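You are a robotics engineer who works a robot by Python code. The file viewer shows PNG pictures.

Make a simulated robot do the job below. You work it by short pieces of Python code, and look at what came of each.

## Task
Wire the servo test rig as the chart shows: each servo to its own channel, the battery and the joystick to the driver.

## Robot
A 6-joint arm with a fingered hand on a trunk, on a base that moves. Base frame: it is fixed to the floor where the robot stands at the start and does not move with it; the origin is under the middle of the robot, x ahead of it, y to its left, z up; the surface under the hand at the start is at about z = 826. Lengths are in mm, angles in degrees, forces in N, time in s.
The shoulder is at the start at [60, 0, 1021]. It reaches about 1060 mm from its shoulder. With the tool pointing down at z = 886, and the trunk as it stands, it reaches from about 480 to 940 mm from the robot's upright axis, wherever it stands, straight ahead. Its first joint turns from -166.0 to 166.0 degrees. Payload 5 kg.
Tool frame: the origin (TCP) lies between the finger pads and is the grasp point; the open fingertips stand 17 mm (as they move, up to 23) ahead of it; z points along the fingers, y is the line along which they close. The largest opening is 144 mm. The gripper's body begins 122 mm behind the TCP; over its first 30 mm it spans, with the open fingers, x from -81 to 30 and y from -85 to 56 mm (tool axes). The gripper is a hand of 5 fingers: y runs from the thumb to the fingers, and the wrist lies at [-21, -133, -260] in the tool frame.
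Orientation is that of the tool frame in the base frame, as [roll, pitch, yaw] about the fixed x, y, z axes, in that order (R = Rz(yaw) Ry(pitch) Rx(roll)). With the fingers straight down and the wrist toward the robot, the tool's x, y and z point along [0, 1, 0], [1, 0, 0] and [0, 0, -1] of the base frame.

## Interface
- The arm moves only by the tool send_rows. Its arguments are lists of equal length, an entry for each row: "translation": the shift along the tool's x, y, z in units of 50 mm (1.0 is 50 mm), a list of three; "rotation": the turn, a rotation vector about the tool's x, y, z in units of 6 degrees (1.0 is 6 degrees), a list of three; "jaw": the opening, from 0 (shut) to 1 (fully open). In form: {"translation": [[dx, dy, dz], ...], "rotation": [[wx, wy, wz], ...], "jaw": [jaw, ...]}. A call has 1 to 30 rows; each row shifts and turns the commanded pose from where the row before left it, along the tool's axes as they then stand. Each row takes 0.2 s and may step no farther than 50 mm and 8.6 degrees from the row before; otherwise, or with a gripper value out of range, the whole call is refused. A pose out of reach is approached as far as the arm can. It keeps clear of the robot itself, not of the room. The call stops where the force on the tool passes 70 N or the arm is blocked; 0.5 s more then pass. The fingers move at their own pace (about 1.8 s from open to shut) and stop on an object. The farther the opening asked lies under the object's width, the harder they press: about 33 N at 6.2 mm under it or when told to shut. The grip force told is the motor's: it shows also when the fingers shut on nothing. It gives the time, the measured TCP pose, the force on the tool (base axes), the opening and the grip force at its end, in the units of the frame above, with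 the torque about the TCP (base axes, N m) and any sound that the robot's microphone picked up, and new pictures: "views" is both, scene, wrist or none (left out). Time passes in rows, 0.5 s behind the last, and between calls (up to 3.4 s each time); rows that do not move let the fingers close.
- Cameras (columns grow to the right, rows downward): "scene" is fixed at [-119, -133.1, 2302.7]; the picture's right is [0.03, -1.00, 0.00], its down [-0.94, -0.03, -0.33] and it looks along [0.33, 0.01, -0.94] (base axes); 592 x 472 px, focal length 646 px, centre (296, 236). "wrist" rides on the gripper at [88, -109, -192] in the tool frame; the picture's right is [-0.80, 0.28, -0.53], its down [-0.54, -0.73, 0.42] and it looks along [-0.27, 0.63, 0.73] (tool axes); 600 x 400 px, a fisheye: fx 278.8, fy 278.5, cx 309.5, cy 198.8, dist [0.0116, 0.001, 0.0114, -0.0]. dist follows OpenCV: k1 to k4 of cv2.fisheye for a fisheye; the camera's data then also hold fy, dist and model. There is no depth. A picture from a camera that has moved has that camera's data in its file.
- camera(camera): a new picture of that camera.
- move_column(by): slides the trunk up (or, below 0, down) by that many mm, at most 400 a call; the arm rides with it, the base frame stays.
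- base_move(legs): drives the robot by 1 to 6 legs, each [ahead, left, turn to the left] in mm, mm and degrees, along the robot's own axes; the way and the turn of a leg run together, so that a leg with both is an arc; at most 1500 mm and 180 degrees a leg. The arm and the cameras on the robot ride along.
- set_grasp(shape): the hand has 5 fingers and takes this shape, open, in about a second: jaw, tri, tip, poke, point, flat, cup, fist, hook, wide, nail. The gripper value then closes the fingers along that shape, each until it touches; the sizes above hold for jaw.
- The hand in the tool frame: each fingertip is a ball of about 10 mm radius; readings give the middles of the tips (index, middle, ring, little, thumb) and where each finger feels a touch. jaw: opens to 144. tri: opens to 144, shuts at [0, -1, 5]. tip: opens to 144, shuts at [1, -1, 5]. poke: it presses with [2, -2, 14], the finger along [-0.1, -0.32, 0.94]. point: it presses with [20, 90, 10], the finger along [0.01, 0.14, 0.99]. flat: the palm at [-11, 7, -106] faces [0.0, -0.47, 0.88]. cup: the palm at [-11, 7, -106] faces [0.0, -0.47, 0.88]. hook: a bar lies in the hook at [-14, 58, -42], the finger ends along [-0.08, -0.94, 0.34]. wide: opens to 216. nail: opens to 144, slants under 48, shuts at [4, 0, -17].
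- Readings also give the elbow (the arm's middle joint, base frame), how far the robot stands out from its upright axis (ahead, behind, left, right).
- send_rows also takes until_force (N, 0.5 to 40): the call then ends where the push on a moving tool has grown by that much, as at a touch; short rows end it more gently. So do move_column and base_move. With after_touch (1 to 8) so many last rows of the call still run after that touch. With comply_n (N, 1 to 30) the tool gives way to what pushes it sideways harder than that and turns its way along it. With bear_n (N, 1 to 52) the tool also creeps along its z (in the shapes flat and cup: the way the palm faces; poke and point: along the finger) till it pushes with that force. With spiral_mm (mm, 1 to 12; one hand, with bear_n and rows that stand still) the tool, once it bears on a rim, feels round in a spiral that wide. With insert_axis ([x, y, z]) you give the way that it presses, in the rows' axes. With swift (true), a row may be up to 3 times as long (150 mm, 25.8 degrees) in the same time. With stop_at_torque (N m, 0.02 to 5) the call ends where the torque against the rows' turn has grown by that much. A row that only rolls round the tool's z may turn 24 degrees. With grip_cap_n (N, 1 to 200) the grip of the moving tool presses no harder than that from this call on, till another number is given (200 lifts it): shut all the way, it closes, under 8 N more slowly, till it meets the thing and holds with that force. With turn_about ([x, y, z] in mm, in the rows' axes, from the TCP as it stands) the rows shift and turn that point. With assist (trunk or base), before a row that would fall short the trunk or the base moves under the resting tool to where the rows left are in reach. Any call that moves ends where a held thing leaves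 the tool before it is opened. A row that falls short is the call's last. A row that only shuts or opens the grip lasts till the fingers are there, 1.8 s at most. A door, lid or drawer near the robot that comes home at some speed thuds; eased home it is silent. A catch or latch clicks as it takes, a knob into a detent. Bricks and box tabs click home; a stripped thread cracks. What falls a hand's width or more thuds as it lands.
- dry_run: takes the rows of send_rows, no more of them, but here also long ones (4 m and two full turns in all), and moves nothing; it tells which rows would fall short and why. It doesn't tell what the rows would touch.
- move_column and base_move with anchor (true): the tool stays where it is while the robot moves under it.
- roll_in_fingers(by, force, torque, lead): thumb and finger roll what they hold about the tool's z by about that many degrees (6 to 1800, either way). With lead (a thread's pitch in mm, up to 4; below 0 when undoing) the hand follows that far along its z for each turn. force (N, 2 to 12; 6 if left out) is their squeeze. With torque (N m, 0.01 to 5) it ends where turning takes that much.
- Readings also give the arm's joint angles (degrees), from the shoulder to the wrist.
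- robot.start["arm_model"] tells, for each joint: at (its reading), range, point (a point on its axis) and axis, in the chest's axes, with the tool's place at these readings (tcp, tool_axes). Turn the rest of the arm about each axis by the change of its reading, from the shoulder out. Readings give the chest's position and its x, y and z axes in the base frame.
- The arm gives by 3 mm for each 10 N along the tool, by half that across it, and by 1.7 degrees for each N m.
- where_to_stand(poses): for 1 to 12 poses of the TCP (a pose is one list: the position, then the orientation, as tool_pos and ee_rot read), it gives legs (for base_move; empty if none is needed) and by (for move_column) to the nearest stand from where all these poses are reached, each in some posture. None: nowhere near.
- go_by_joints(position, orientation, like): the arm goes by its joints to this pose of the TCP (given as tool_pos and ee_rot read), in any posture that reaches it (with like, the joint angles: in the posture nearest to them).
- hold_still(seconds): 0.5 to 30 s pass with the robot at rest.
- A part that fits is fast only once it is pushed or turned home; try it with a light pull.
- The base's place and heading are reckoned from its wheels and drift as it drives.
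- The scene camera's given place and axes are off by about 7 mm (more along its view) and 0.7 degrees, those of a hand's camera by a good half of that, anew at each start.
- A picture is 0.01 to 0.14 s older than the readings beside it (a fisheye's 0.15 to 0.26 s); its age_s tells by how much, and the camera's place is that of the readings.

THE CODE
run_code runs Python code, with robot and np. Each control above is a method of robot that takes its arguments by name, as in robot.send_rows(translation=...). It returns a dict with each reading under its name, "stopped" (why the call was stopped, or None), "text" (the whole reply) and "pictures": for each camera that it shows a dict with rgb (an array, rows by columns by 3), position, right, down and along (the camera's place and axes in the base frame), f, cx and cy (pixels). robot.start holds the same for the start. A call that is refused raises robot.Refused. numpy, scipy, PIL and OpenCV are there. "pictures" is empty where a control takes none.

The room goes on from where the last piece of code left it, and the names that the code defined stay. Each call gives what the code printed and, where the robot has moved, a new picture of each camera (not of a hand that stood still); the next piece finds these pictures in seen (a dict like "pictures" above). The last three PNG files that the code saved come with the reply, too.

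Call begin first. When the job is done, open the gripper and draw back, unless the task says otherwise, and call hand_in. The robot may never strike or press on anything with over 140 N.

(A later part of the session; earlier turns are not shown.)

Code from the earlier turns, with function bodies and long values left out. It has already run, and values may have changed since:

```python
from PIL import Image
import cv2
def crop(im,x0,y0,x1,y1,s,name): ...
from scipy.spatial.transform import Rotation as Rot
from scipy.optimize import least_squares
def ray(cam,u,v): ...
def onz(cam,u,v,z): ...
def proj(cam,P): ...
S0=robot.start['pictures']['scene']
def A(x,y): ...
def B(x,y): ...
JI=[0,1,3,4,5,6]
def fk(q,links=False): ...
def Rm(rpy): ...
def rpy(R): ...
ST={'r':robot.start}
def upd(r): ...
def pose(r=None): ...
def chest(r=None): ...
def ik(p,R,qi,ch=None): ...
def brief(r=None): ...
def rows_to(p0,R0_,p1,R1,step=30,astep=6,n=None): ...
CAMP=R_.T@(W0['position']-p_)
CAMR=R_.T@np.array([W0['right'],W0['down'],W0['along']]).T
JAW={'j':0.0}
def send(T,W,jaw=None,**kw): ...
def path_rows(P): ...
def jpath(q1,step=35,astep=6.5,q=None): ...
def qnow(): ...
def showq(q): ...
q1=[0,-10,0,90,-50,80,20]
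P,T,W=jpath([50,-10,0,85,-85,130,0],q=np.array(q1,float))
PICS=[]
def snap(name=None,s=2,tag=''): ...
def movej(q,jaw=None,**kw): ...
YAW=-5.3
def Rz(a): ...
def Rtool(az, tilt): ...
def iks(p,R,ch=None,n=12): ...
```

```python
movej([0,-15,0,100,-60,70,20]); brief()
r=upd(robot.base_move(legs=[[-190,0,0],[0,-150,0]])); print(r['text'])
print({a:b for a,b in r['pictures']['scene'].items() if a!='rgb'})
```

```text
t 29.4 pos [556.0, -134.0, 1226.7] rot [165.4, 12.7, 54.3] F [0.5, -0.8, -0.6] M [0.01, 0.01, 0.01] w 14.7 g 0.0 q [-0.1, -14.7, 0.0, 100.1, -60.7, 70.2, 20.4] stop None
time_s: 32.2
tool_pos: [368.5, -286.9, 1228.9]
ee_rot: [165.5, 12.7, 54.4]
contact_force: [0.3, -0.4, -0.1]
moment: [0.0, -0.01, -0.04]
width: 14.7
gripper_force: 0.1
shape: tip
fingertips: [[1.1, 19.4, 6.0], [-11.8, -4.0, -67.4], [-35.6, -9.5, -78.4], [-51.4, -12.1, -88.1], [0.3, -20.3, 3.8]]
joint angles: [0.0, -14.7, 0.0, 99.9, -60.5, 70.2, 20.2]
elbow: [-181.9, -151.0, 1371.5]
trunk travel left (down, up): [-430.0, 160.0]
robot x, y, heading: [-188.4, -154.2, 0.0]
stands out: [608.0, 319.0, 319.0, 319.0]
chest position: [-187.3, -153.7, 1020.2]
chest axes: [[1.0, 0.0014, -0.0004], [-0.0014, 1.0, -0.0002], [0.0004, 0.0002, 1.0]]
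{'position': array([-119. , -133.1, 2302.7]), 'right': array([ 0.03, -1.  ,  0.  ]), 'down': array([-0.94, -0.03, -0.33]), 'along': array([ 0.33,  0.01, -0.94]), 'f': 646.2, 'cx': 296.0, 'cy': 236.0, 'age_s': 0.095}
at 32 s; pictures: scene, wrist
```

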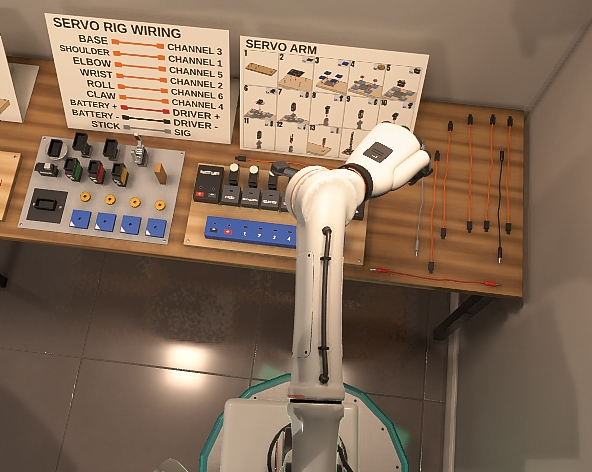

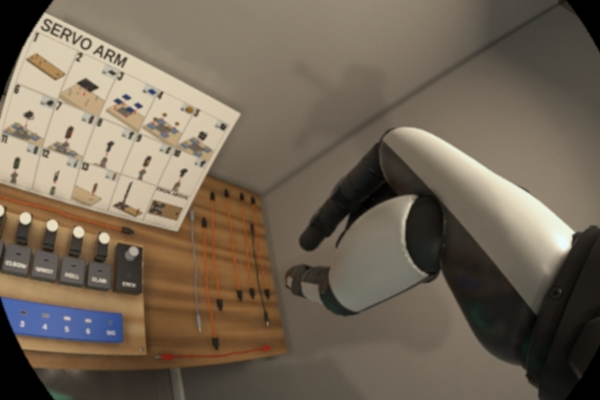

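```python
i=snap()
def tri(obs):
    A_=np.zeros((3,3)); b=np.zeros(3)
    for cam,u,v in obs:
        d=ray(cam,u,v); M=np.eye(3)-np.outer(d,d); A_+=M; b+=M@cam['position']
    P=np.linalg.solve(A_,b)
    return P,[float(np.round(np.linalg.norm(proj(c,P)-[u,v]),1)) for c,u,v in obs]
print(tri([(S0,432,55),(PICS[i],241,113)]))
print(tri([(S0,406,167),(PICS[i],177,231)]))
print(tri([(S0,240,36),(PICS[0],143,171)]))
print(tri([(S0,240,148),(PICS[0],139,309)]))
print(tri([(S0,229,30),(PICS[0],124,162)]))
print(tri([(S0,522,297),(PICS[i],287,353),(PICS[1],159,116)]))
print(tri([(S0,524,111),(PICS[i],260,192)]))
print(tri([(S0,524,119),(PICS[i],264,193)]))
```

```text
(array([ 746.33, -413.55, 1068.16]), [0.6, 0.7])
(array([ 590.98, -395.12,  800.27]), [1.5, 1.5])
(array([ 775.72,   19.  , 1068.53]), [3.1, 4.5])
(array([610.92,  31.5 , 848.24]), [2.2, 2.7])
(array([ 805.36,   47.23, 1049.33]), [3.0, 4.2])
(array([ 253.2 , -648.63,  818.41]), [3.1, 0.4, 2.8])
(array([ 763.69, -707.99,  806.97]), [0.6, 0.5])
(array([ 732.35, -694.16,  834.85]), [3.6, 2.9])
at 32 s; pictures: none, as the robot has not moved
```

```python
TU=Rz(YAW)[:,0]; TV=Rz(YAW)[:,1]; UP=np.array([0,0,1.])
def uvz(p): p=np.asarray(p); return np.stack([p@TU,p@TV,p[...,2]],-1)
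def xyz(u,v,z): return u*TU+v*TV+z*UP
ZT=826.
HS=np.array([[1,17,5,10],[0,-18,4,10],[3,35,-12,11],[6,46,-35,12],[10,42,-85,16],[0,-40,-15,12],[5,-52,-50,22],[3,-45,-95,31],[-25,10,-115,45],[-25,-35,-155,50],[-15,30,-55,12],[-40,30,-62,12],[-62,28,-72,12],[-65,25,-105,17],[-21,-80,-195,50],[-21,-133,-260,65],[88,-109,-192,28],[55,-100,-200,25]],float)
def clear_pts(P,rad):
    Q=uvz(P); u,v,z=Q.T
    def box(lo,hi):
        d=np.maximum(np.maximum(np.array(lo)-Q,Q-np.array(hi)),0); return np.linalg.norm(d,axis=1)-rad
    out={'table':box((312,-623,780),(815,2000,ZT)),'rwall':v+637-rad,'bwall':825-u-rad}
    a=np.array([615,ZT]); b=np.array([783,1075]); t=np.clip(((np.c_[u,z]-a)@(b-a))/((b-a)@(b-a)),0,1)
    d=np.linalg.norm(np.c_[u,z]-a-t[:,None]*(b-a),axis=1); dv=np.maximum(-338-v,0)
    out['chart']=np.hypot(d,dv)-rad
    out['rig']=box((455,-240,800),(560,185,ZT+55))
    out['kit']=box((335,200,800),(600,600,ZT+60))
    return out
def clearance(p,R,q=None):
    P=HS[:,:3]@R.T+p; rad=HS[:,3]
    if q is not None:
        c,C=chest(); _,_,L=fk(q,True); L=L@C.T+c
        F=np.array([L[3]+(L[5]-L[3])*t for t in np.linspace(0,1,6)]); P=np.r_[P,F]; rad=np.r_[rad,[60]*6]
    o=clear_pts(P,rad); return {k:(round(float(v.min())),int(v.argmin())) for k,v in o.items()}
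def pathclear(P,Q=None):
    res={}
    for i,(p,R) in enumerate(P):
        for k,v in clearance(p,R,None if Q is None else Q[i]).items():
            if k not in res or v[0]<res[k][0]: res[k]=v+(i,)
    return res
def lin(p1,R1,step=25,astep=6,p0=None,R0_=None,n=None):
    if p0 is None: p0,R0_=pose()
    p1=np.asarray(p1,float); rv=Rot.from_matrix(R0_.T@R1).as_rotvec()
    n=n or int(max(1,np.ceil(np.linalg.norm(p1-p0)/step),np.ceil(np.degrees(np.linalg.norm(rv))/astep)))
    return [(p0+(p1-p0)*i/n,R0_@Rot.from_rotvec(rv*i/n).as_matrix()) for i in range(n+1)]
def track(P,q=None):
    q=qnow() if q is None else q; Q=[];E=[]
    for p,R in P:
        q,e=ik(p,R,q); Q.append(q);E.append(e)
    return np.array(Q),np.array(E)
def movel(p1,R1=None,step=25,astep=6,jaw=None,minc=15,check=True,**kw):
    if R1 is None: R1=pose()[1]
    P=lin(p1,R1,step,astep)
    if check:
        Q,E=track(P); cl=pathclear(P,Q); dq=np.abs(np.diff(Q,axis=0)).max()
        if E.max()>1 or min(v[0] for v in cl.values())<minc or dq>25: raise RuntimeError(f'movel: E {E.max():.1f} dq {dq:.0f} {cl} {Q[-1]}')
    T,W=path_rows(P); return send(T,W,jaw,**kw)
def goj(p,R,qi=None,minc=15,jaw=None,dry=False,step=35,astep=6.5):
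    q,e=ik(p,R,qnow() if qi is None else qi)
    if e>0.5: raise RuntimeError(f'no ik {e} {q}')
    P,T,W=jpath(q,step,astep); qa=qnow(); Q=[qa+(q-qa)*i/(len(P)-1) for i in range(len(P))]; cl=pathclear(P,Q)
    if dry: print(q,len(T),cl); return q
    if min(v[0] for v in cl.values())<minc: raise RuntimeError(f'goj {q} {cl}')
    P[0]=pose(); P[-1]=(np.asarray(p,float),R); T,W=path_rows(P)
    return send(T,W,jaw)
def campose(cp,R): return np.asarray(cp)-R@CAMP
R=Rtool(YAW+180,-45)
p=campose(xyz(330,-120,1040),R); print(p,uvz(p),clearance(p,R)); print(iks(p,R))
R2=Rtool(YAW+180,-20)
p=campose(xyz(380,-120,1080),R2); print(p,uvz(p),clearance(p,R2)); print(iks(p,R2))
```

```text
[525.02 -59.55 966.6 ] [528.27 -10.8  966.6 ] {'table': (126, 0), 'rwall': (428, 15), 'bwall': (284, 0), 'chart': (136, 0), 'rig': (71, 0), 'kit': (181, 3)}
[array([  2.77,  11.47,   0.  , 112.  , -93.23, -42.26,  30.57]), array([   2.79,   11.47,    0.  ,  111.99,   64.89,   42.27, -171.32])]
[525.42 -59.59 929.69] [528.68 -10.8  929.69] {'table': (89, 0), 'rwall': (428, 15), 'bwall': (251, 12), 'chart': (116, 0), 'rig': (34, 0), 'kit': (169, 3)}
[array([   3.23,   25.2 ,    0.  ,   90.45, -115.89,  -62.92,   77.03]), array([   3.24,   25.2 ,    0.  ,   90.44,   30.07,   62.93, -137.  ])]
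at 32 s; pictures: none, as the robot has not moved
```

```python
R=Rtool(YAW+180,-45); p=np.array([440,-150,1150.])
q,e=ik(p,R,[0,0,0,110,-90,-50,20]); print(q,e)
r=upd(robot.go_by_joints(position=p.tolist(),orientation=rpy(R).tolist(),like=q.tolist())); brief(); print(r['text'])
```

```text
[  16.29   -7.64    0.    106.86 -106.15  -68.45   61.03] 3.0839162151677187e-13
t 37.0 pos [440.1, -150.4, 1149.3] rot [-179.9, 45.0, 174.7] F [1.0, -0.7, -0.5] M [0.0, 0.01, -0.01] w 14.7 g 0.1 q [16.4, -7.6, 0.0, 107.0, -106.0, -68.3, 60.9] stop None
time_s: 37.0
tool_pos: [440.1, -150.4, 1149.3]
ee_rot: [-179.9, 45.0, 174.7]
contact_force: [1.0, -0.7, -0.5]
moment: [0.0, 0.01, -0.01]
width: 14.7
gripper_force: 0.1
shape: tip
fingertips: [[1.1, 19.4, 6.0], [-11.8, -4.0, -67.4], [-35.6, -9.5, -78.4], [-51.4, -12.1, -88.1], [0.3, -20.3, 3.8]]
joint angles: [16.4, -7.6, 0.0, 107.0, -106.0, -68.3, 60.9]
elbow: [-138.0, -151.4, 1376.9]
trunk travel left (down, up): [-430.0, 160.0]
robot x, y, heading: [-188.4, -154.3, 0.0]
stands out: [651.0, 319.0, 319.0, 319.0]
chest position: [-187.1, -153.7, 1020.2]
chest axes: [[1.0, 0.0014, -0.0006], [-0.0014, 1.0, -0.0003], [0.0006, 0.0003, 1.0]]
at 37 s; pictures: scene, wrist
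```

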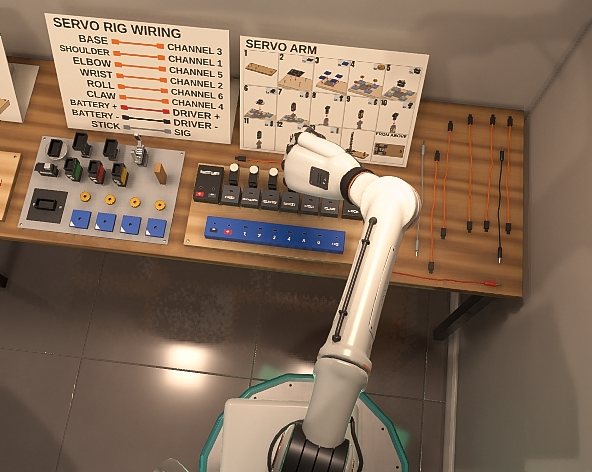

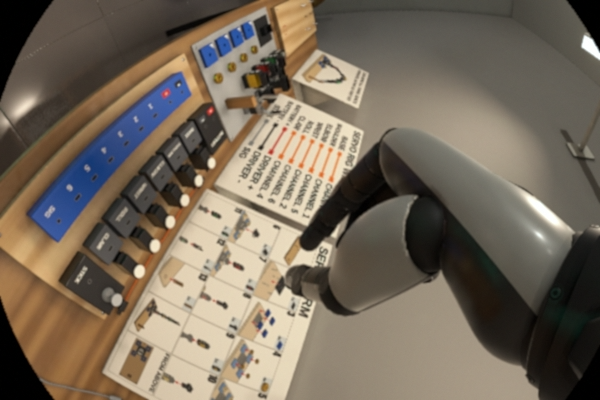

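```python
def settle(n=2,**kw): return send([[0,0,0]]*n,[[0,0,0]]*n,**kw)
R=Rtool(YAW+180,-45)
ids=[]
for k,v in enumerate([-220,-100,20]):
    movel(campose(xyz(350,v,1030),R),R); settle(); brief(); ids.append(snap('abc'[k]+'.png'))
print(ids)
```

```text
t 40.4 pos [534.1, -160.7, 956.8] rot [180.0, 45.0, 174.5] F [-0.5, -0.2, 0.6] M [-0.02, -0.02, 0.01] w 14.7 g 0.2 q [14.5, 15.6, 0.0, 108.0, -93.1, -53.3, 29.4] stop None
t 42.5 pos [549.5, -39.9, 958.9] rot [179.7, 44.9, 174.8] F [-0.2, 0.0, -0.4] M [-0.01, 0.03, 0.04] w 14.7 g 0.1 q [0.7, 15.3, 0.0, 108.0, -93.3, -40.7, 31.0] stop None
t 45.0 pos [555.9, 77.6, 954.9] rot [-180.0, 45.0, 174.7] F [-0.2, -0.7, -0.4] M [0.01, 0.01, 0.04] w 14.6 g 0.0 q [-12.7, 18.5, 0.0, 104.2, -94.8, -27.7, 33.5] stop None
[3, 4, 5]
at 45 s; pictures: scene, wrist, a.png, b.png, c.png
```

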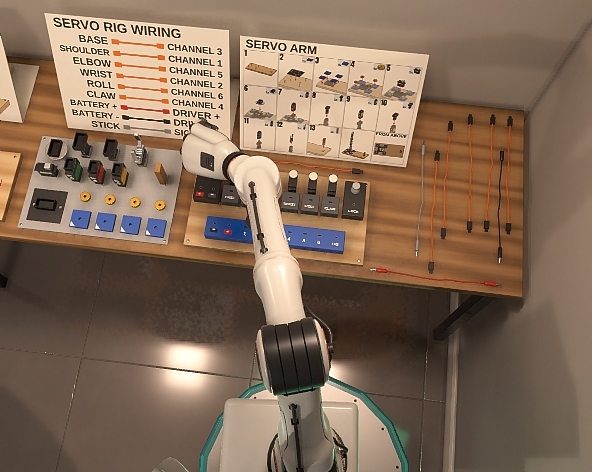

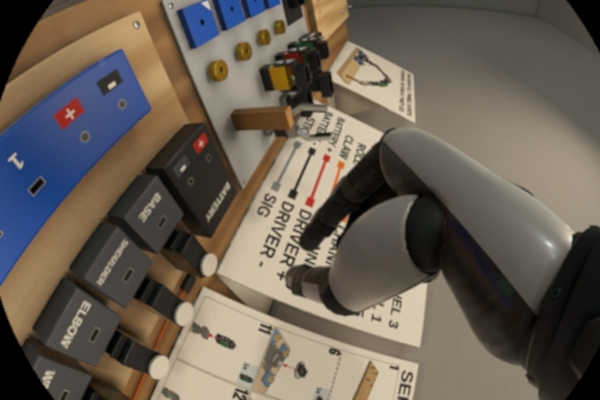

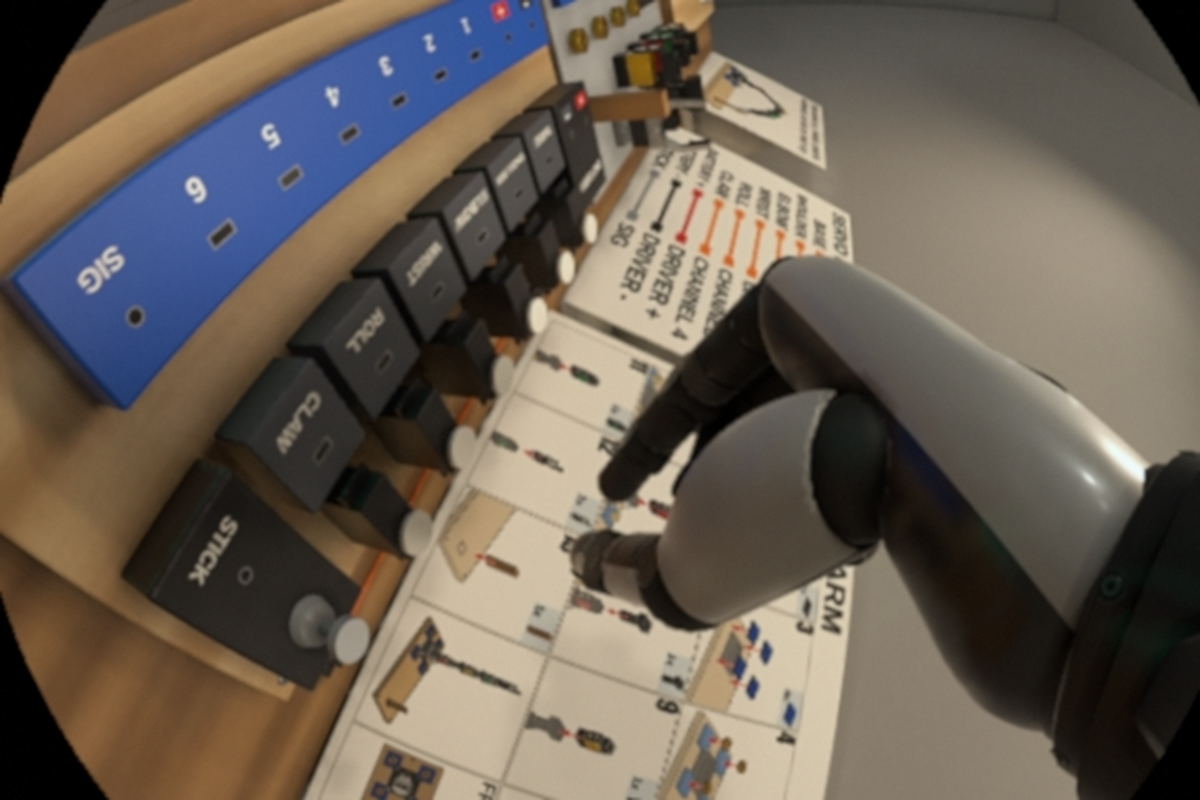

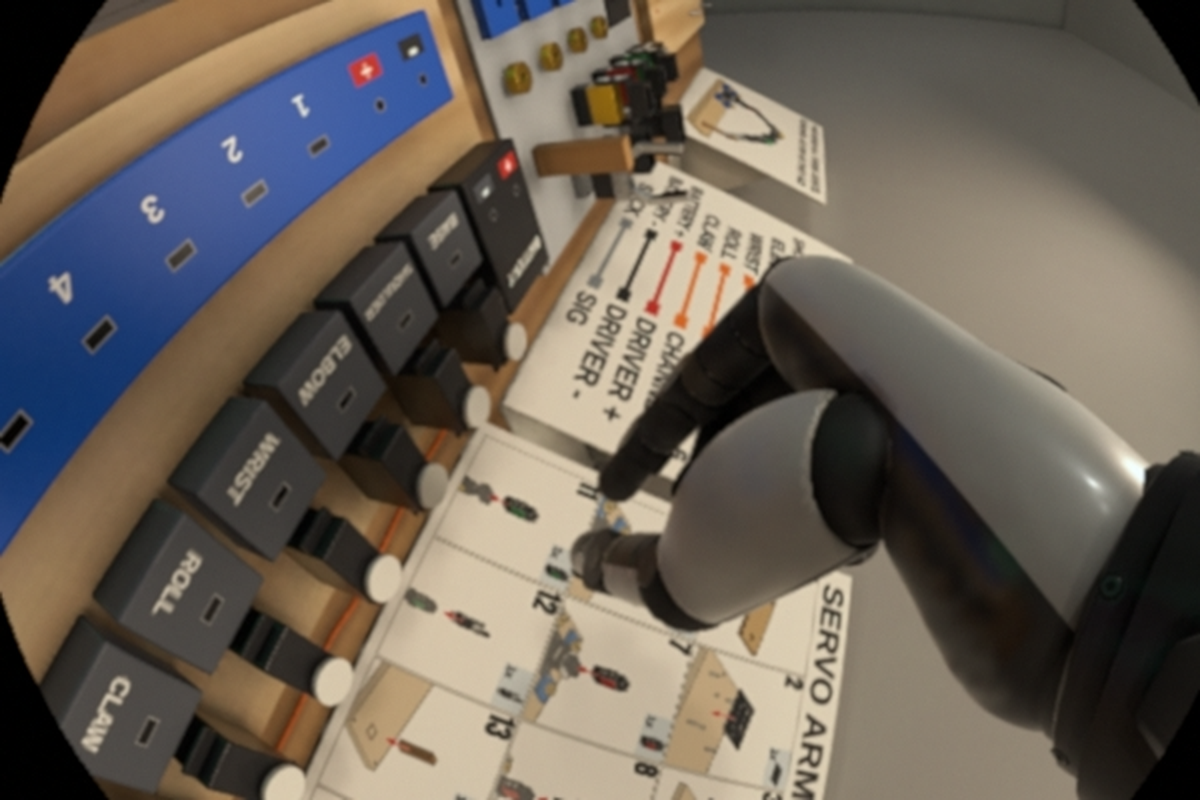

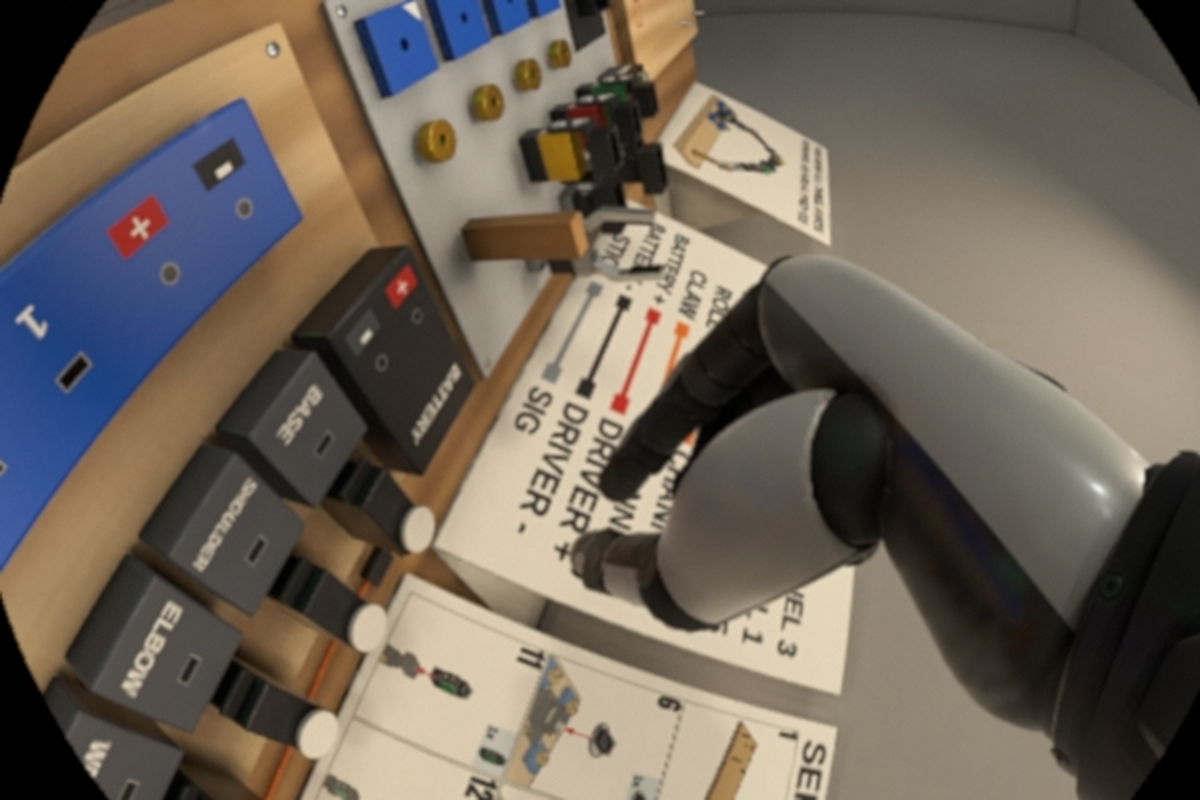

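```python
MAN={3:{'SIG':(136,317),'6':(222,236),'5':(290,178),'4':(349,134),'3':(399,101),'2':(440,76),'1':(476,55),'STICK':(246,575),'CLAW':(323,449),'ROLL':(384,359),'WRIST':(438,291),'ELBOW':(483,237)},
 4:{'5':(14,431),'4':(99,335),'3':(180,256),'2':(255,194),'1':(319,146),'D+':(380,105),'D-':(423,80),'CLAW':(147,732),'ROLL':(213,610),'WRIST':(281,496),'ELBOW':(346,400),'SHOULDER':(405,320),'BASE':(455,259),'B-':(494,215),'B+':(516,190)},
 5:{'1':(73,372),'D+':(170,273),'D-':(244,208),'ELBOW':(190,669),'SHOULDER':(256,550),'BASE':(324,444),'B-':(381,363),'B+':(418,316)}}
OBS={i:{k:((u+.5)/2-.5,(v+.5)/2-.5) for k,(u,v) in d.items()} for i,d in MAN.items()}
names=['D-','D+','1','2','3','4','5','6','SIG','B+','B-','BASE','SHOULDER','ELBOW','WRIST','ROLL','CLAW','STICK']
for n in names:
    o=[(PICS[i],*d[n]) for i,d in OBS.items() if n in d]
    if len(o)>1:
        P,e=tri(o); print(n,uvz(P),e)
ids=[]
for (u,v,z),az,tl in [((300,0,1000),180,-55),((290,-200,1000),180,-55),((400,-120,1130),180,-15),((400,-150,1140),140,-15),((330,-40,1140),90,-10),((330,40,1140),50,5)]:
    R=Rtool(YAW+az,tl); p=campose(xyz(u,v,z),R)
    try:
        goj(p,R,minc=25); settle(); brief(); ids.append(snap())
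    except RuntimeError as e: print(e)
print(ids)
def montage(ids,name,cols=2):
    ims=[PICS[i]['rgb'] for i in ids]
    while len(ims)%cols: ims.append(np.zeros_like(ims[0]))
    Image.fromarray(np.vstack([np.hstack(ims[i:i+cols]) for i in range(0,len(ims),cols)])).save(name)
montage(ids,'a.png')
```

```text
D- [389.11 119.93 862.47] [0.3, 0.5]
D+ [388.97  85.64 863.3 ] [0.1, 0.2]
1 [389.2   45.49 863.41] [0.2, 0.6, 0.4]
2 [390.32  13.08 860.54] [0.2, 0.3]
3 [390.   -23.26 862.  ] [0.1, 0.2]
4 [390.26 -58.08 861.76] [0.3, 0.4]
5 [390.62 -93.08 861.54] [0.2, 0.3]
B+ [475.94 169.1  862.  ] [0.3, 0.4]
B- [474.9  137.16 863.54] [0.0, 0.0]
BASE [475.29  93.8  863.31] [0.2, 0.3]
SHOULDER [474.82  45.72 864.31] [0.3, 0.3]
ELBOW [476.31  -1.72 863.31] [0.3, 0.3, 0.5]
WRIST [477.11 -48.32 862.25] [0.3, 0.4]
ROLL [476.04 -96.75 863.77] [0.9, 1.2]
CLAW [ 476.73 -144.72  863.63] [0.4, 0.5]
t 46.5 pos [515.8, 60.4, 961.3] rot [-179.5, 55.1, 175.2] F [-0.1, -0.1, -0.1] M [-0.01, 0.0, -0.01] w 14.6 g 0.0 q [-13.1, 10.3, 0.0, 119.3, -59.0, -27.1, -8.3] stop None
t 49.2 pos [488.2, -136.6, 960.4] rot [179.9, 55.2, 174.7] F [0.2, -0.7, 0.4] M [-0.01, 0.02, 0.03] w 14.6 g 0.1 q [13.6, 6.6, 0.0, 124.4, -74.6, -50.9, 4.1] stop None
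t 51.7 pos [532.3, -59.4, 968.1] rot [-180.0, 15.1, 174.5] F [0.5, -0.2, -0.3] M [0.02, 0.06, -0.02] w 14.6 g 0.1 q [3.4, 27.6, 0.0, 80.5, -117.5, -74.0, 91.0] stop None
t 54.0 pos [557.2, -205.1, 978.2] rot [-179.6, 14.8, 135.1] F [0.3, -0.3, 0.6] M [-0.01, -0.01, 0.0] w 14.6 g 0.2 q [11.6, 22.1, 0.0, 87.0, -132.5, -50.6, 112.4] stop None
no ik 33.83074841413317 [   8.93   -1.35    0.    118.08 -164.    -29.75  171.57]
t 59.6 pos [358.4, -117.9, 939.5] rot [-179.9, -5.3, 44.6] F [0.6, -0.7, 0.1] M [-0.02, -0.04, -0.02] w 14.6 g 0.1 q [-15.3, -5.9, 0.0, 127.1, -58.1, 51.3, 78.0] stop None
[6, 7, 8, 9, 10]
at 60 s; pictures: scene, wrist, a.png
```

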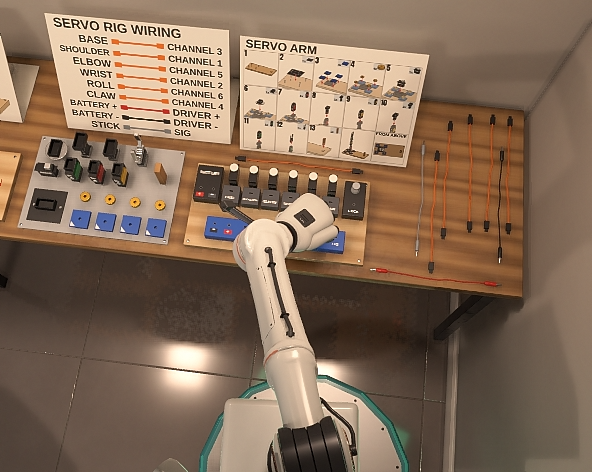

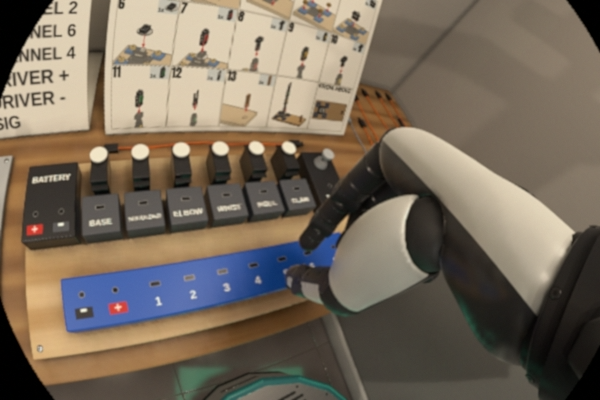

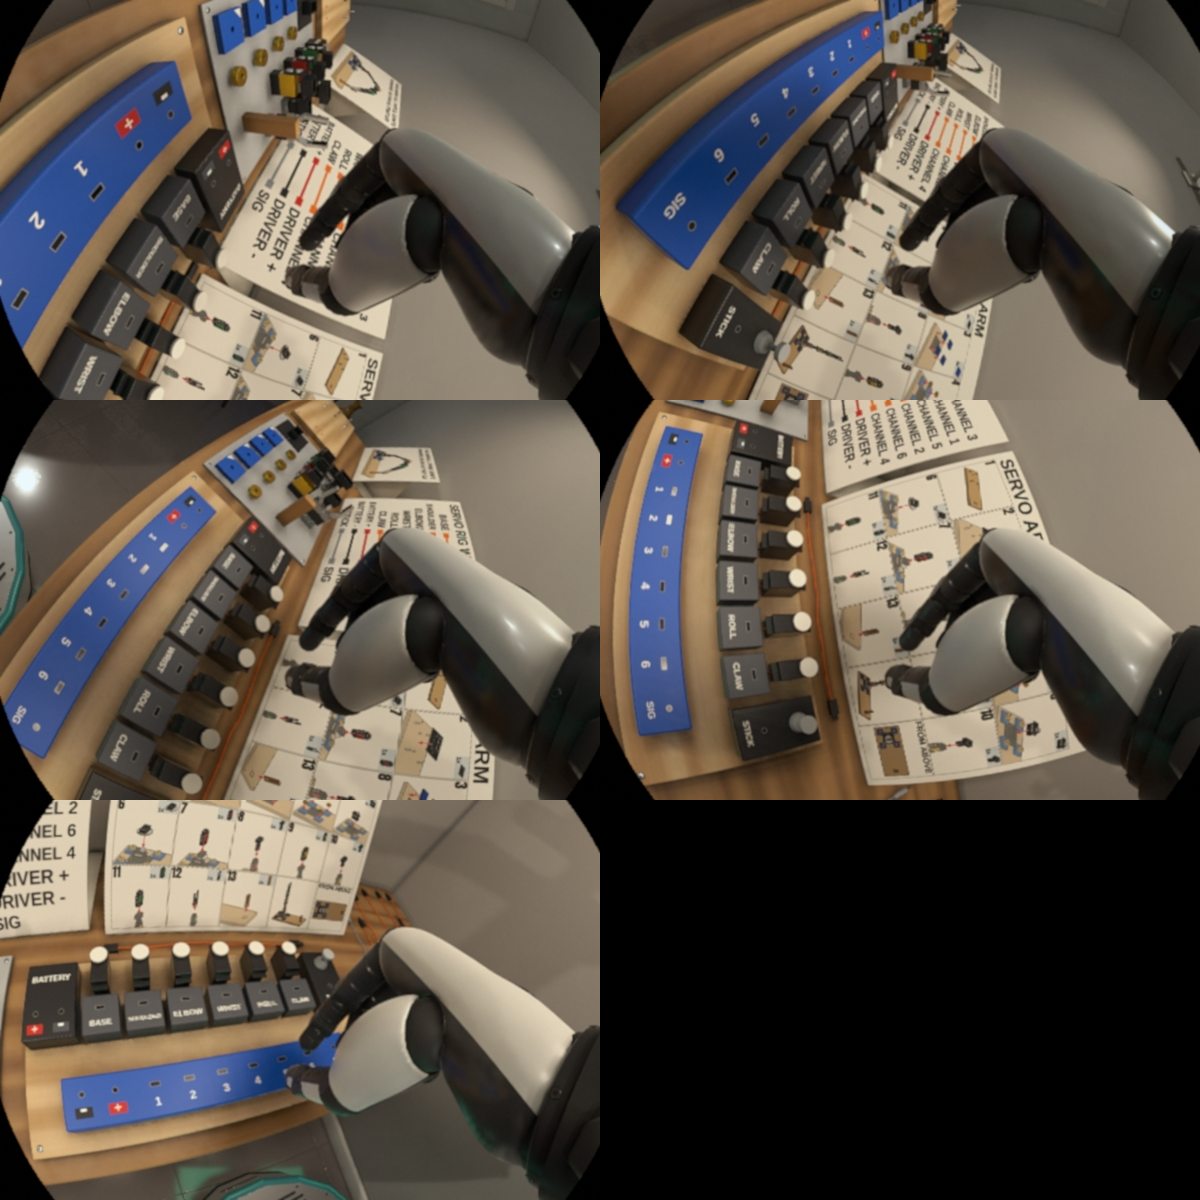

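```python
from PIL import ImageDraw
def ortho(cam,u0,u1,v0,v1,z,s=4):
    # picture: up = +u, right = -v
    vs=v1-(np.arange(int((v1-v0)*s))+.5)/s; us=u1-(np.arange(int((u1-u0)*s))+.5)/s
    V,U=np.meshgrid(vs,us); P=U[...,None]*TU+V[...,None]*TV+z*UP
    m=proj(cam,P).astype(np.float32)
    return cv2.remap(cam['rgb'],m[...,0],m[...,1],cv2.INTER_CUBIC)
SOCK0={'D-':(389.5,120),'D+':(389.5,85.5),'1':(389.5,46),'2':(390,11.5),'3':(390,-23),'4':(390,-58),'5':(390.3,-92.5),'6':(390.3,-127.5),'SIG':(390.5,-167),
 'B+':(475.5,168.5),'B-':(475.5,137),'BASE':(475.5,93.5),'SHOULDER':(475.5,46),'ELBOW':(476,-2),'WRIST':(476,-49),'ROLL':(476,-97),'CLAW':(476.5,-144.5),'STICK':(476.5,-201)}
rowsI=[]
for i in range(3,11):
    rowsI.append(np.hstack([ortho(PICS[i],SOCK0[n][0]-11,SOCK0[n][0]+11,SOCK0[n][1]-11,SOCK0[n][1]+11,863,4) for n in names]))
im=np.vstack(rowsI).copy(); im[::88]=255; im[:,::88]=255
Image.fromarray(np.clip(im*1.5,0,255).astype(np.uint8)).save('a.png')
```

```text
at 60 s; pictures: a.png
```

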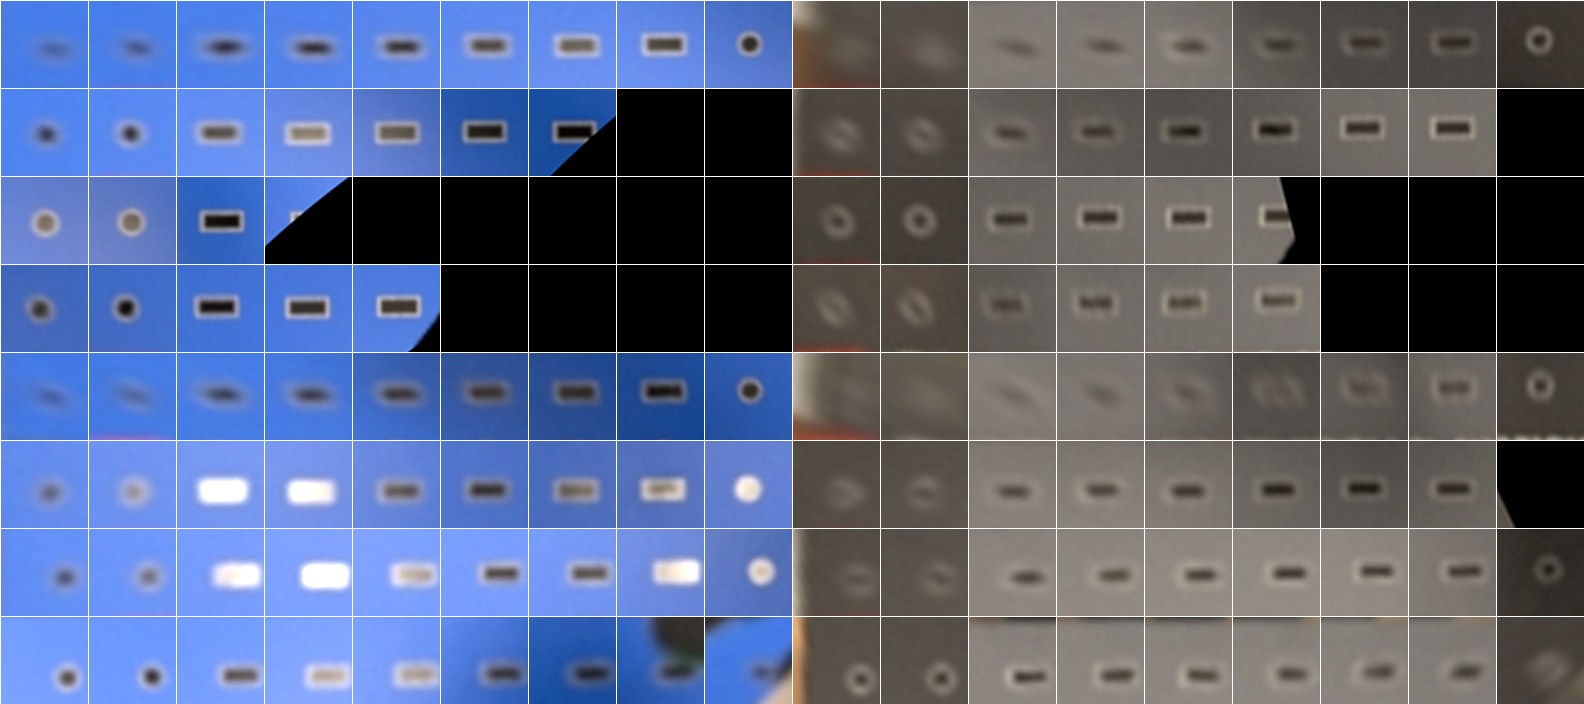

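```python
from scipy import ndimage as ndi
def symc(cam,u,v,z,rng=6.5,hw=(4,7),s=4):
    H=rng+8
    o=ortho(cam,u-H,u+H,v-H,v+H,z,s).astype(np.float32); 
    valid=(o.sum(2)>8)
    g=o[...,0]*.5+o[...,1]*.4+o[...,2]*.1; g=ndi.gaussian_filter(g,1)-ndi.gaussian_filter(g,14)
    n=g.shape[0]; a,b=int(hw[0]*s),int(hw[1]*s); r_=int(rng*s); c=n//2
    S=np.zeros((2*r_+1,2*r_+1))
    for i in range(-r_,r_+1):
        for j in range(-r_,r_+1):
            w=g[c+i-a:c+i+a+1,c+j-b:c+j+b+1]; w=w-w.mean(); S[i+r_,j+r_]=(w*w[::-1,::-1]).sum()
    i,j=np.unravel_index(S.argmax(),S.shape)
    if i in(0,2*r_) or j in (0,2*r_): return None
    di=.5*(S[i-1,j]-S[i+1,j])/(S[i-1,j]-2*S[i,j]+S[i+1,j]); dj=.5*(S[i,j-1]-S[i,j+1])/(S[i,j-1]-2*S[i,j]+S[i,j+1])
    ci,cj=c+i-r_,c+j-r_
    if not valid[ci-a-4:ci+a+5,cj-b-4:cj+b+5].all(): return None
    w=g[ci-a:ci+a+1,cj-b:cj+b+1]; w=w-w.mean(); ncc=S[i,j]/(w*w).sum()
    return u+H-(ci+di+.5)/s, v+H-(cj+dj+.5)/s, ncc
ROUND=['D-','D+','SIG','B+','B-','STICK']
OB=[]
for i in range(3,11):
    for n in names:
        if i==10 and n in('6','SIG','STICK'): continue
        s_=symc(PICS[i],*SOCK0[n],863,hw=(4.5,4.5) if n in ROUND else (4,7))
        if s_ and s_[2]>0.9:
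            px=proj(PICS[i],xyz(s_[0],s_[1],863)); OB.append((i,n,px))
print(len(OB))
def mkcam(c,x,dp=np.zeros(6)):
    p,R=c['pose']; R=Rot.from_rotvec(np.radians(dp[3:])).as_matrix()@R; p=p+dp[:3]
    CR=R@CAMR@Rot.from_rotvec(np.radians(x[3:6])).as_matrix()
    d=dict(c); d.update(position=p+R@(CAMP+x[:3]),right=CR[:,0],down=CR[:,1],along=CR[:,2]); return d
# orthonormalise
U_,_,V_=np.linalg.svd(CAMR); CAMR=U_@V_
def BA(OB,sp=0.4,sr=0.1):
    vs=sorted({o[0] for o in OB})
    def f(x):
        X=x[6:6+54].reshape(18,3); D=x[60:].reshape(-1,6)
        cams={i:mkcam(PICS[i],x[:6],D[k]) for k,i in enumerate(vs)}
        res=[(proj(cams[i],xyz(*X[names.index(n)]))-px)/0.25 for i,n,px in OB]
        return np.r_[np.concatenate(res),x[:3]/4,x[3:6]/0.45,(D[:,:3]/sp).ravel(),(D[:,3:]/sr).ravel(),(X[:,2]-X[:,2].mean())/0.3]
    x0=np.r_[np.zeros(6),np.array([[*SOCK0[n],863] for n in names]).ravel(),np.zeros(6*len(vs))]
    s=least_squares(f,x0,loss='soft_l1'); J=s.jac; cov=np.linalg.inv(J.T@J)
    print('cam',s.x[:6],'sd',np.sqrt(np.diag(cov))[:9]); print('rms px',np.sqrt(np.mean(s.fun[:2*len(OB)]**2))*0.25); print(s.x[60:].reshape(-1,6))
    return s.x[:6],{n:s.x[6:60].reshape(18,3)[k] for k,n in enumerate(names)}
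CX,SOCK=BA(OB)
for n in names: print(n,SOCK[n])
```

```text
98
cam [ 1.06 -3.09 -2.14  0.02  0.09  0.06] sd [0.61 0.54 0.9  0.1  0.08 0.09 0.51 0.53 0.82]
rms px 0.06735869198520032
[[-0.04  0.15 -0.15  0.09 -0.03  0.04]
 [-1.98 -0.16 -0.68 -0.06 -0.   -0.  ]
 [ 0.34 -0.25 -0.27 -0.05 -0.09  0.15]
 [-0.05  0.46  0.6   0.02 -0.01  0.01]
 [ 0.02  0.23  0.58  0.02  0.03 -0.02]
 [-0.14 -0.36  0.27 -0.05  0.06 -0.  ]
 [ 0.27 -0.21  0.1   0.05 -0.   -0.01]
 [ 0.11  0.18 -0.36  0.04  0.04 -0.04]]
D- [385.05 116.43 863.56]
D+ [385.36  82.49 863.64]
1 [385.66  42.52 863.62]
2 [386.02   7.69 863.56]
3 [386.27 -27.35 863.6 ]
4 [386.55 -62.29 863.68]
5 [386.83 -97.14 863.63]
6 [ 387.12 -132.07  863.58]
SIG [ 387.46 -171.05  863.52]
B+ [471.44 164.97 863.59]
B- [471.7  135.19 863.4 ]
BASE [471.92  90.94 863.63]
SHOULDER [472.42  43.21 863.56]
ELBOW [472.86  -4.75 863.57]
WRIST [473.24 -52.56 863.61]
ROLL [ 473.71 -100.56  863.67]
CLAW [ 474.14 -148.49  863.66]
STICK [ 474.62 -204.41  863.56]
at 60 s; pictures: none, as the robot has not moved
```

```python
for i in range(3,11):
    c=PICS[i]; m=mkcam(c,np.zeros(6)); print(i,c['position']-m['position'],np.degrees(c['along']-m['along']),np.degrees(c['right']-m['right']))
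r=robot.camera(camera='wrist'); print(r.keys()); print(r['text']); print(r['pictures']['wrist']['right'].tolist())
```

```text
3 [ 1.33  0.99 -0.3 ] [-0.03 -0.   -0.07] [ 0.11 -0.03 -0.02]
4 [-0.29  1.53 -0.24] [ 0.04 -0.17 -0.2 ] [ 0.16  0.14 -0.07]
5 [ 1.71 -0.48  0.4 ] [-0.   -0.01 -0.03] [-0.05  0.11 -0.02]
6 [1.41 1.87 1.97] [ 0.04 -0.13 -0.21] [ 0.21  0.09 -0.04]
7 [2.11 1.16 1.28] [ 0.02 -0.1  -0.19] [ 0.19  0.08 -0.04]
8 [0.74 0.33 0.04] [-0.   -0.05 -0.05] [ 0.14 -0.12 -0.08]
9 [ 1.2  -1.14 -0.9 ] [-0.08  0.09 -0.08] [ 0.09 -0.08 -0.11]
10 [-0.62  0.72 -1.22] [-0.08  0.02 -0.05] [-0.05  0.01 -0.03]
dict_keys(['stopped', 'text', 'taken', 'pictures'])
taken
[-0.3993, -0.7938, 0.4587]
at 60 s; pictures: none, as the robot has not moved
```

```python
def campose_of(c):
    CR=np.array([c['right'],c['down'],c['along']]).T; U_,_,V_=np.linalg.svd(CR); R=U_@V_@CAMR.T
    return c['position']-R@CAMP,R
for c in PICS: c['pose_r']=c['pose']; c['pose_c']=campose_of(c)
CX,SOCK=BA(OB,1.0,0.15)
for c in PICS: c['pose']=c['pose_c']
CX2,SOCK2=BA(OB,1.0,0.15)
for n in ['D-','SIG','B+','STICK']: print(n,SOCK[n],SOCK2[n])
for k in range(4):
    r=upd(robot.hold_still(seconds=0.5)); c=robot.camera(camera='wrist')['pictures']['wrist']; print(r['tool_pos'],r['ee_rot'],campose_of(c)[0],r['joint angles'],r['chest position'])
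for i in range(3,11):
    c=PICS[i]; cc,C=chest(); a,b=fk(c['q']); print(i,C@a+cc-c['pose_r'][0],C@a+cc-c['pose_c'][0])
```

```text
cam [ 1.25 -2.77 -1.78 -0.03  0.1   0.08] sd [0.94 0.95 1.71 0.15 0.1  0.12 0.96 0.97 1.5 ]
rms px 0.0607892488143521
[[-0.05  0.22 -0.22  0.11 -0.03  0.04]
 [-1.94 -0.22 -0.66 -0.07 -0.   -0.01]
 [ 0.53 -0.33 -0.32 -0.07 -0.09  0.15]
 [-0.01  0.38  0.66  0.03 -0.04  0.01]
 [-0.02  0.3   0.57  0.01  0.04 -0.03]
 [-0.   -0.42  0.46 -0.05  0.04 -0.02]
 [ 0.32 -0.26  0.01  0.09  0.01 -0.02]
 [ 0.21  0.33 -0.44  0.05  0.04 -0.06]]
cam [ 2.68 -2.63 -2.9  -0.09  0.22  0.11] sd [0.97 0.97 1.82 0.16 0.1  0.12 1.   0.96 1.58]
rms px 0.05945153874761959
[[-0.03 -0.05  0.22  0.04 -0.02 -0.  ]
 [-0.28 -0.5   0.29  0.02 -0.    0.04]
 [ 0.38  0.5  -0.51 -0.03 -0.03  0.02]
 [ 0.23 -0.45 -0.1   0.03 -0.09  0.03]
 [-0.77  0.33  0.29  0.02  0.01 -0.02]
 [ 0.37 -0.06 -0.13 -0.07 -0.    0.08]
 [-0.24  0.17  0.05  0.07  0.04 -0.07]
 [ 0.23  0.05 -0.14  0.06  0.03 -0.02]]
D- [385.41 116.54 863.35] [385.4  117.45 863.85]
SIG [ 387.56 -170.76  863.32] [ 386.85 -169.58  863.82]
B+ [471.8  164.97 863.36] [471.82 165.54 863.84]
STICK [ 474.61 -204.15  863.35] [ 473.61 -203.08  863.82]
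[358.5, -117.9, 939.6] [-179.9, -5.3, 44.6] [ 357.61 -117.03  938.14] [-15.3, -5.9, 0.0, 127.1, -58.1, 51.3, 78.0] [-186.5, -153.1, 1020.2]
[358.5, -117.9, 939.6] [-179.9, -5.3, 44.6] [ 357.55 -117.03  938.15] [-15.3, -5.9, 0.0, 127.1, -58.1, 51.3, 78.0] [-186.5, -153.1, 1020.2]
[358.5, -117.9, 939.6] [-179.9, -5.3, 44.6] [ 357.55 -117.03  938.15] [-15.3, -5.9, 0.0, 127.1, -58.1, 51.3, 78.0] [-186.5, -153.1, 1020.2]
[358.5, -117.9, 939.6] [-179.9, -5.3, 44.6] [ 357.52 -117.03  938.15] [-15.3, -5.9, 0.0, 127.1, -58.1, 51.3, 78.0] [-186.5, -153.1, 1020.2]
3 [0.88 0.42 0.7 ] [-0.33 -0.54  1.36]
4 [-0.89 -0.89  0.84] [-0.67 -1.65  1.84]
5 [ 1.27 -0.16  1.1 ] [-0.44  0.35  0.72]
6 [1.02 0.53 1.75] [-0.48 -0.75  0.65]
7 [1.05 0.37 1.03] [-1.1  -0.36  0.55]
8 [-0.37 -0.94  0.41] [-0.95 -1.    0.67]
9 [ 0.25 -1.39  0.23] [-0.6  -0.64  1.54]
10 [1.13 0.44 0.4 ] [ 2.07 -0.43  1.76]
at 62 s; pictures: scene, wrist
```

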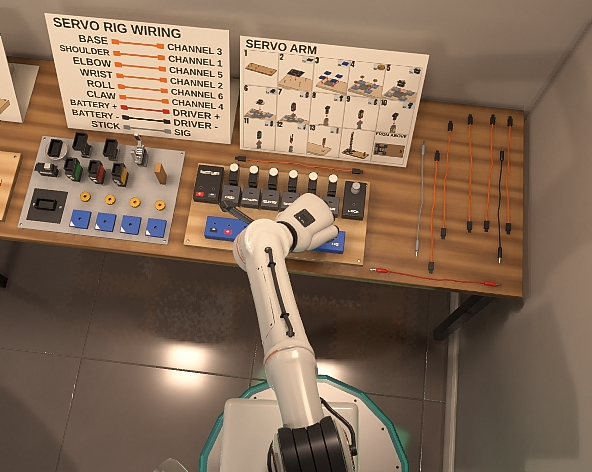

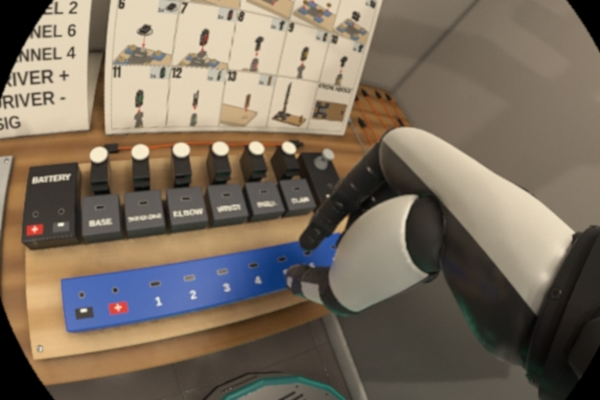

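```python
def avgpose(a,b): 
    return (a[0]+b[0])/2, a[1]@Rot.from_rotvec(Rot.from_matrix(a[1].T@b[1]).as_rotvec()/2).as_matrix()
for c in PICS: c['pose']=avgpose(c['pose_r'],c['pose_c'])
CX,SOCK=BA(OB,0.45,0.08)
for n in names: print(n,SOCK[n])
def snap(name=None,s=2,tag=''):
    c=dict(robot.camera(camera='wrist')['pictures']['wrist']); c['pose_r']=pose(); c['pose_c']=campose_of(c); c['pose']=avgpose(c['pose_r'],c['pose_c']); c['tag']=tag; c['q']=qnow(); c['tips']=np.array(ST['r']['fingertips']); c['width']=ST['r']['width']
    PICS.append(mkcam(c,CX))
    if name: Image.fromarray(c['rgb']).resize((600*s,400*s),Image.LANCZOS).save(name)
    return len(PICS)-1
for i in range(len(PICS)): PICS[i]=mkcam(PICS[i],CX)
al=S0['along']; 
for nm,(x,y) in {'xup':(-al,S0['right']),'yup':(-S0['right'],-al),'xup2':(-al,-S0['right'])}.items():
    R=np.array([x,y,np.cross(x,y)]).T; U_,_,V_=np.linalg.svd(R); R=U_@V_
    p=S0['position']+al*520-S0['down']*80
    print(nm,p,R[:,2],iks(p,R))
```

```text
cam [ 1.73 -3.11 -2.74  0.    0.16  0.1 ] sd [0.6  0.51 0.88 0.1  0.08 0.09 0.5  0.5  0.8 ]
rms px 0.067232487610495
[[ 0.08  0.06 -0.01  0.05 -0.02  0.01]
 [-1.08 -0.31 -0.22 -0.02  0.    0.01]
 [ 0.35  0.09 -0.34 -0.02 -0.04  0.06]
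 [ 0.1   0.07  0.26  0.01 -0.03  0.01]
 [-0.24  0.27  0.41  0.02  0.02 -0.02]
 [ 0.02 -0.29  0.07 -0.04  0.01  0.03]
 [ 0.04 -0.03  0.07  0.04  0.02 -0.03]
 [ 0.12  0.08 -0.22  0.03  0.02 -0.03]]
D- [385.06 116.93 863.88]
D+ [385.33  82.98 863.95]
1 [385.58  43.02 863.92]
2 [385.9    8.18 863.86]
3 [386.1  -26.87 863.92]
4 [386.34 -61.79 863.98]
5 [386.6  -96.63 863.94]
6 [ 386.86 -131.53  863.89]
SIG [ 387.14 -170.48  863.86]
B+ [471.47 165.25 863.89]
B- [471.7  135.53 863.71]
BASE [471.88  91.31 863.93]
SHOULDER [472.3   43.57 863.85]
ELBOW [472.67  -4.38 863.86]
WRIST [472.99 -52.18 863.91]
ROLL [ 473.38 -100.16  863.97]
CLAW [ 473.72 -148.05  863.98]
STICK [ 474.14 -203.87  863.86]
xup [ 126.61 -126.49 1837.48] [0.94 0.03 0.33] [array([ 94.08, -38.54,   0.  ,  48.85, -96.61, -82.23, -63.88]), array([ -85.92,  -13.99,    0.  ,   48.85,   93.33, -116.63,  -10.47]), array([ 94.02, -38.54,   0.  ,  48.84,  36.18,  82.21,  68.97])]
yup [ 126.61 -126.49 1837.48] [0.94 0.03 0.33] [array([ -0.77, -42.47,   0.  ,  87.29,   1.06, -12.64,   5.8 ])]
xup2 [ 126.61 -126.49 1837.48] [-0.94 -0.03 -0.33] []
at 62 s; pictures: none, as the robot has not moved
```

```python
p,R=pose(); movel(p+[0,0,200],R)
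upd(robot.set_grasp(shape='nail')); JAW['j']=0.12; settle(2)
def scene(): 
    c=dict(robot.camera(camera='scene')['pictures']['scene']); c['pose']=pose(); return c
x,y=-S0['right'],-al; R=np.array([x,y,np.cross(x,y)]).T; U_,_,V_=np.linalg.svd(R); R=U_@V_
p=S0['position']+al*540-S0['down']*130
q,e=ik(p,R,[0,-35,0,80,0,-15,0]); print(p,q,e)
movej([0,-25,0,90,-30,20,30]); brief()
movej(q); brief()
H1=scene(); Image.fromarray(H1['rgb']).resize((592*2,472*2),Image.LANCZOS).save('a.png')
```

```text
[ 180.38 -125.05 1834.94] [ -1.12 -36.8    0.    86.2    3.73 -17.92   5.53] 5.736616080584573e-12
t 71.3 pos [407.0, -157.5, 1569.5] rot [117.9, -12.0, 84.2] F [0.5, 0.0, 0.6] M [-0.01, -0.02, -0.03] w 17.8 g 0.0 q [-0.6, -24.6, 0.0, 89.2, -32.2, 21.2, 31.3] stop None
t 73.9 pos [288.5, -119.5, 1739.8] rot [89.4, -2.7, 93.8] F [-0.6, 0.5, -0.4] M [-0.04, -0.02, 0.03] w 17.8 g 0.2 q [-0.4, -32.5, 0.0, 88.1, -16.3, -3.9, 22.5] stop None
at 74 s; pictures: scene, wrist, a.png
```

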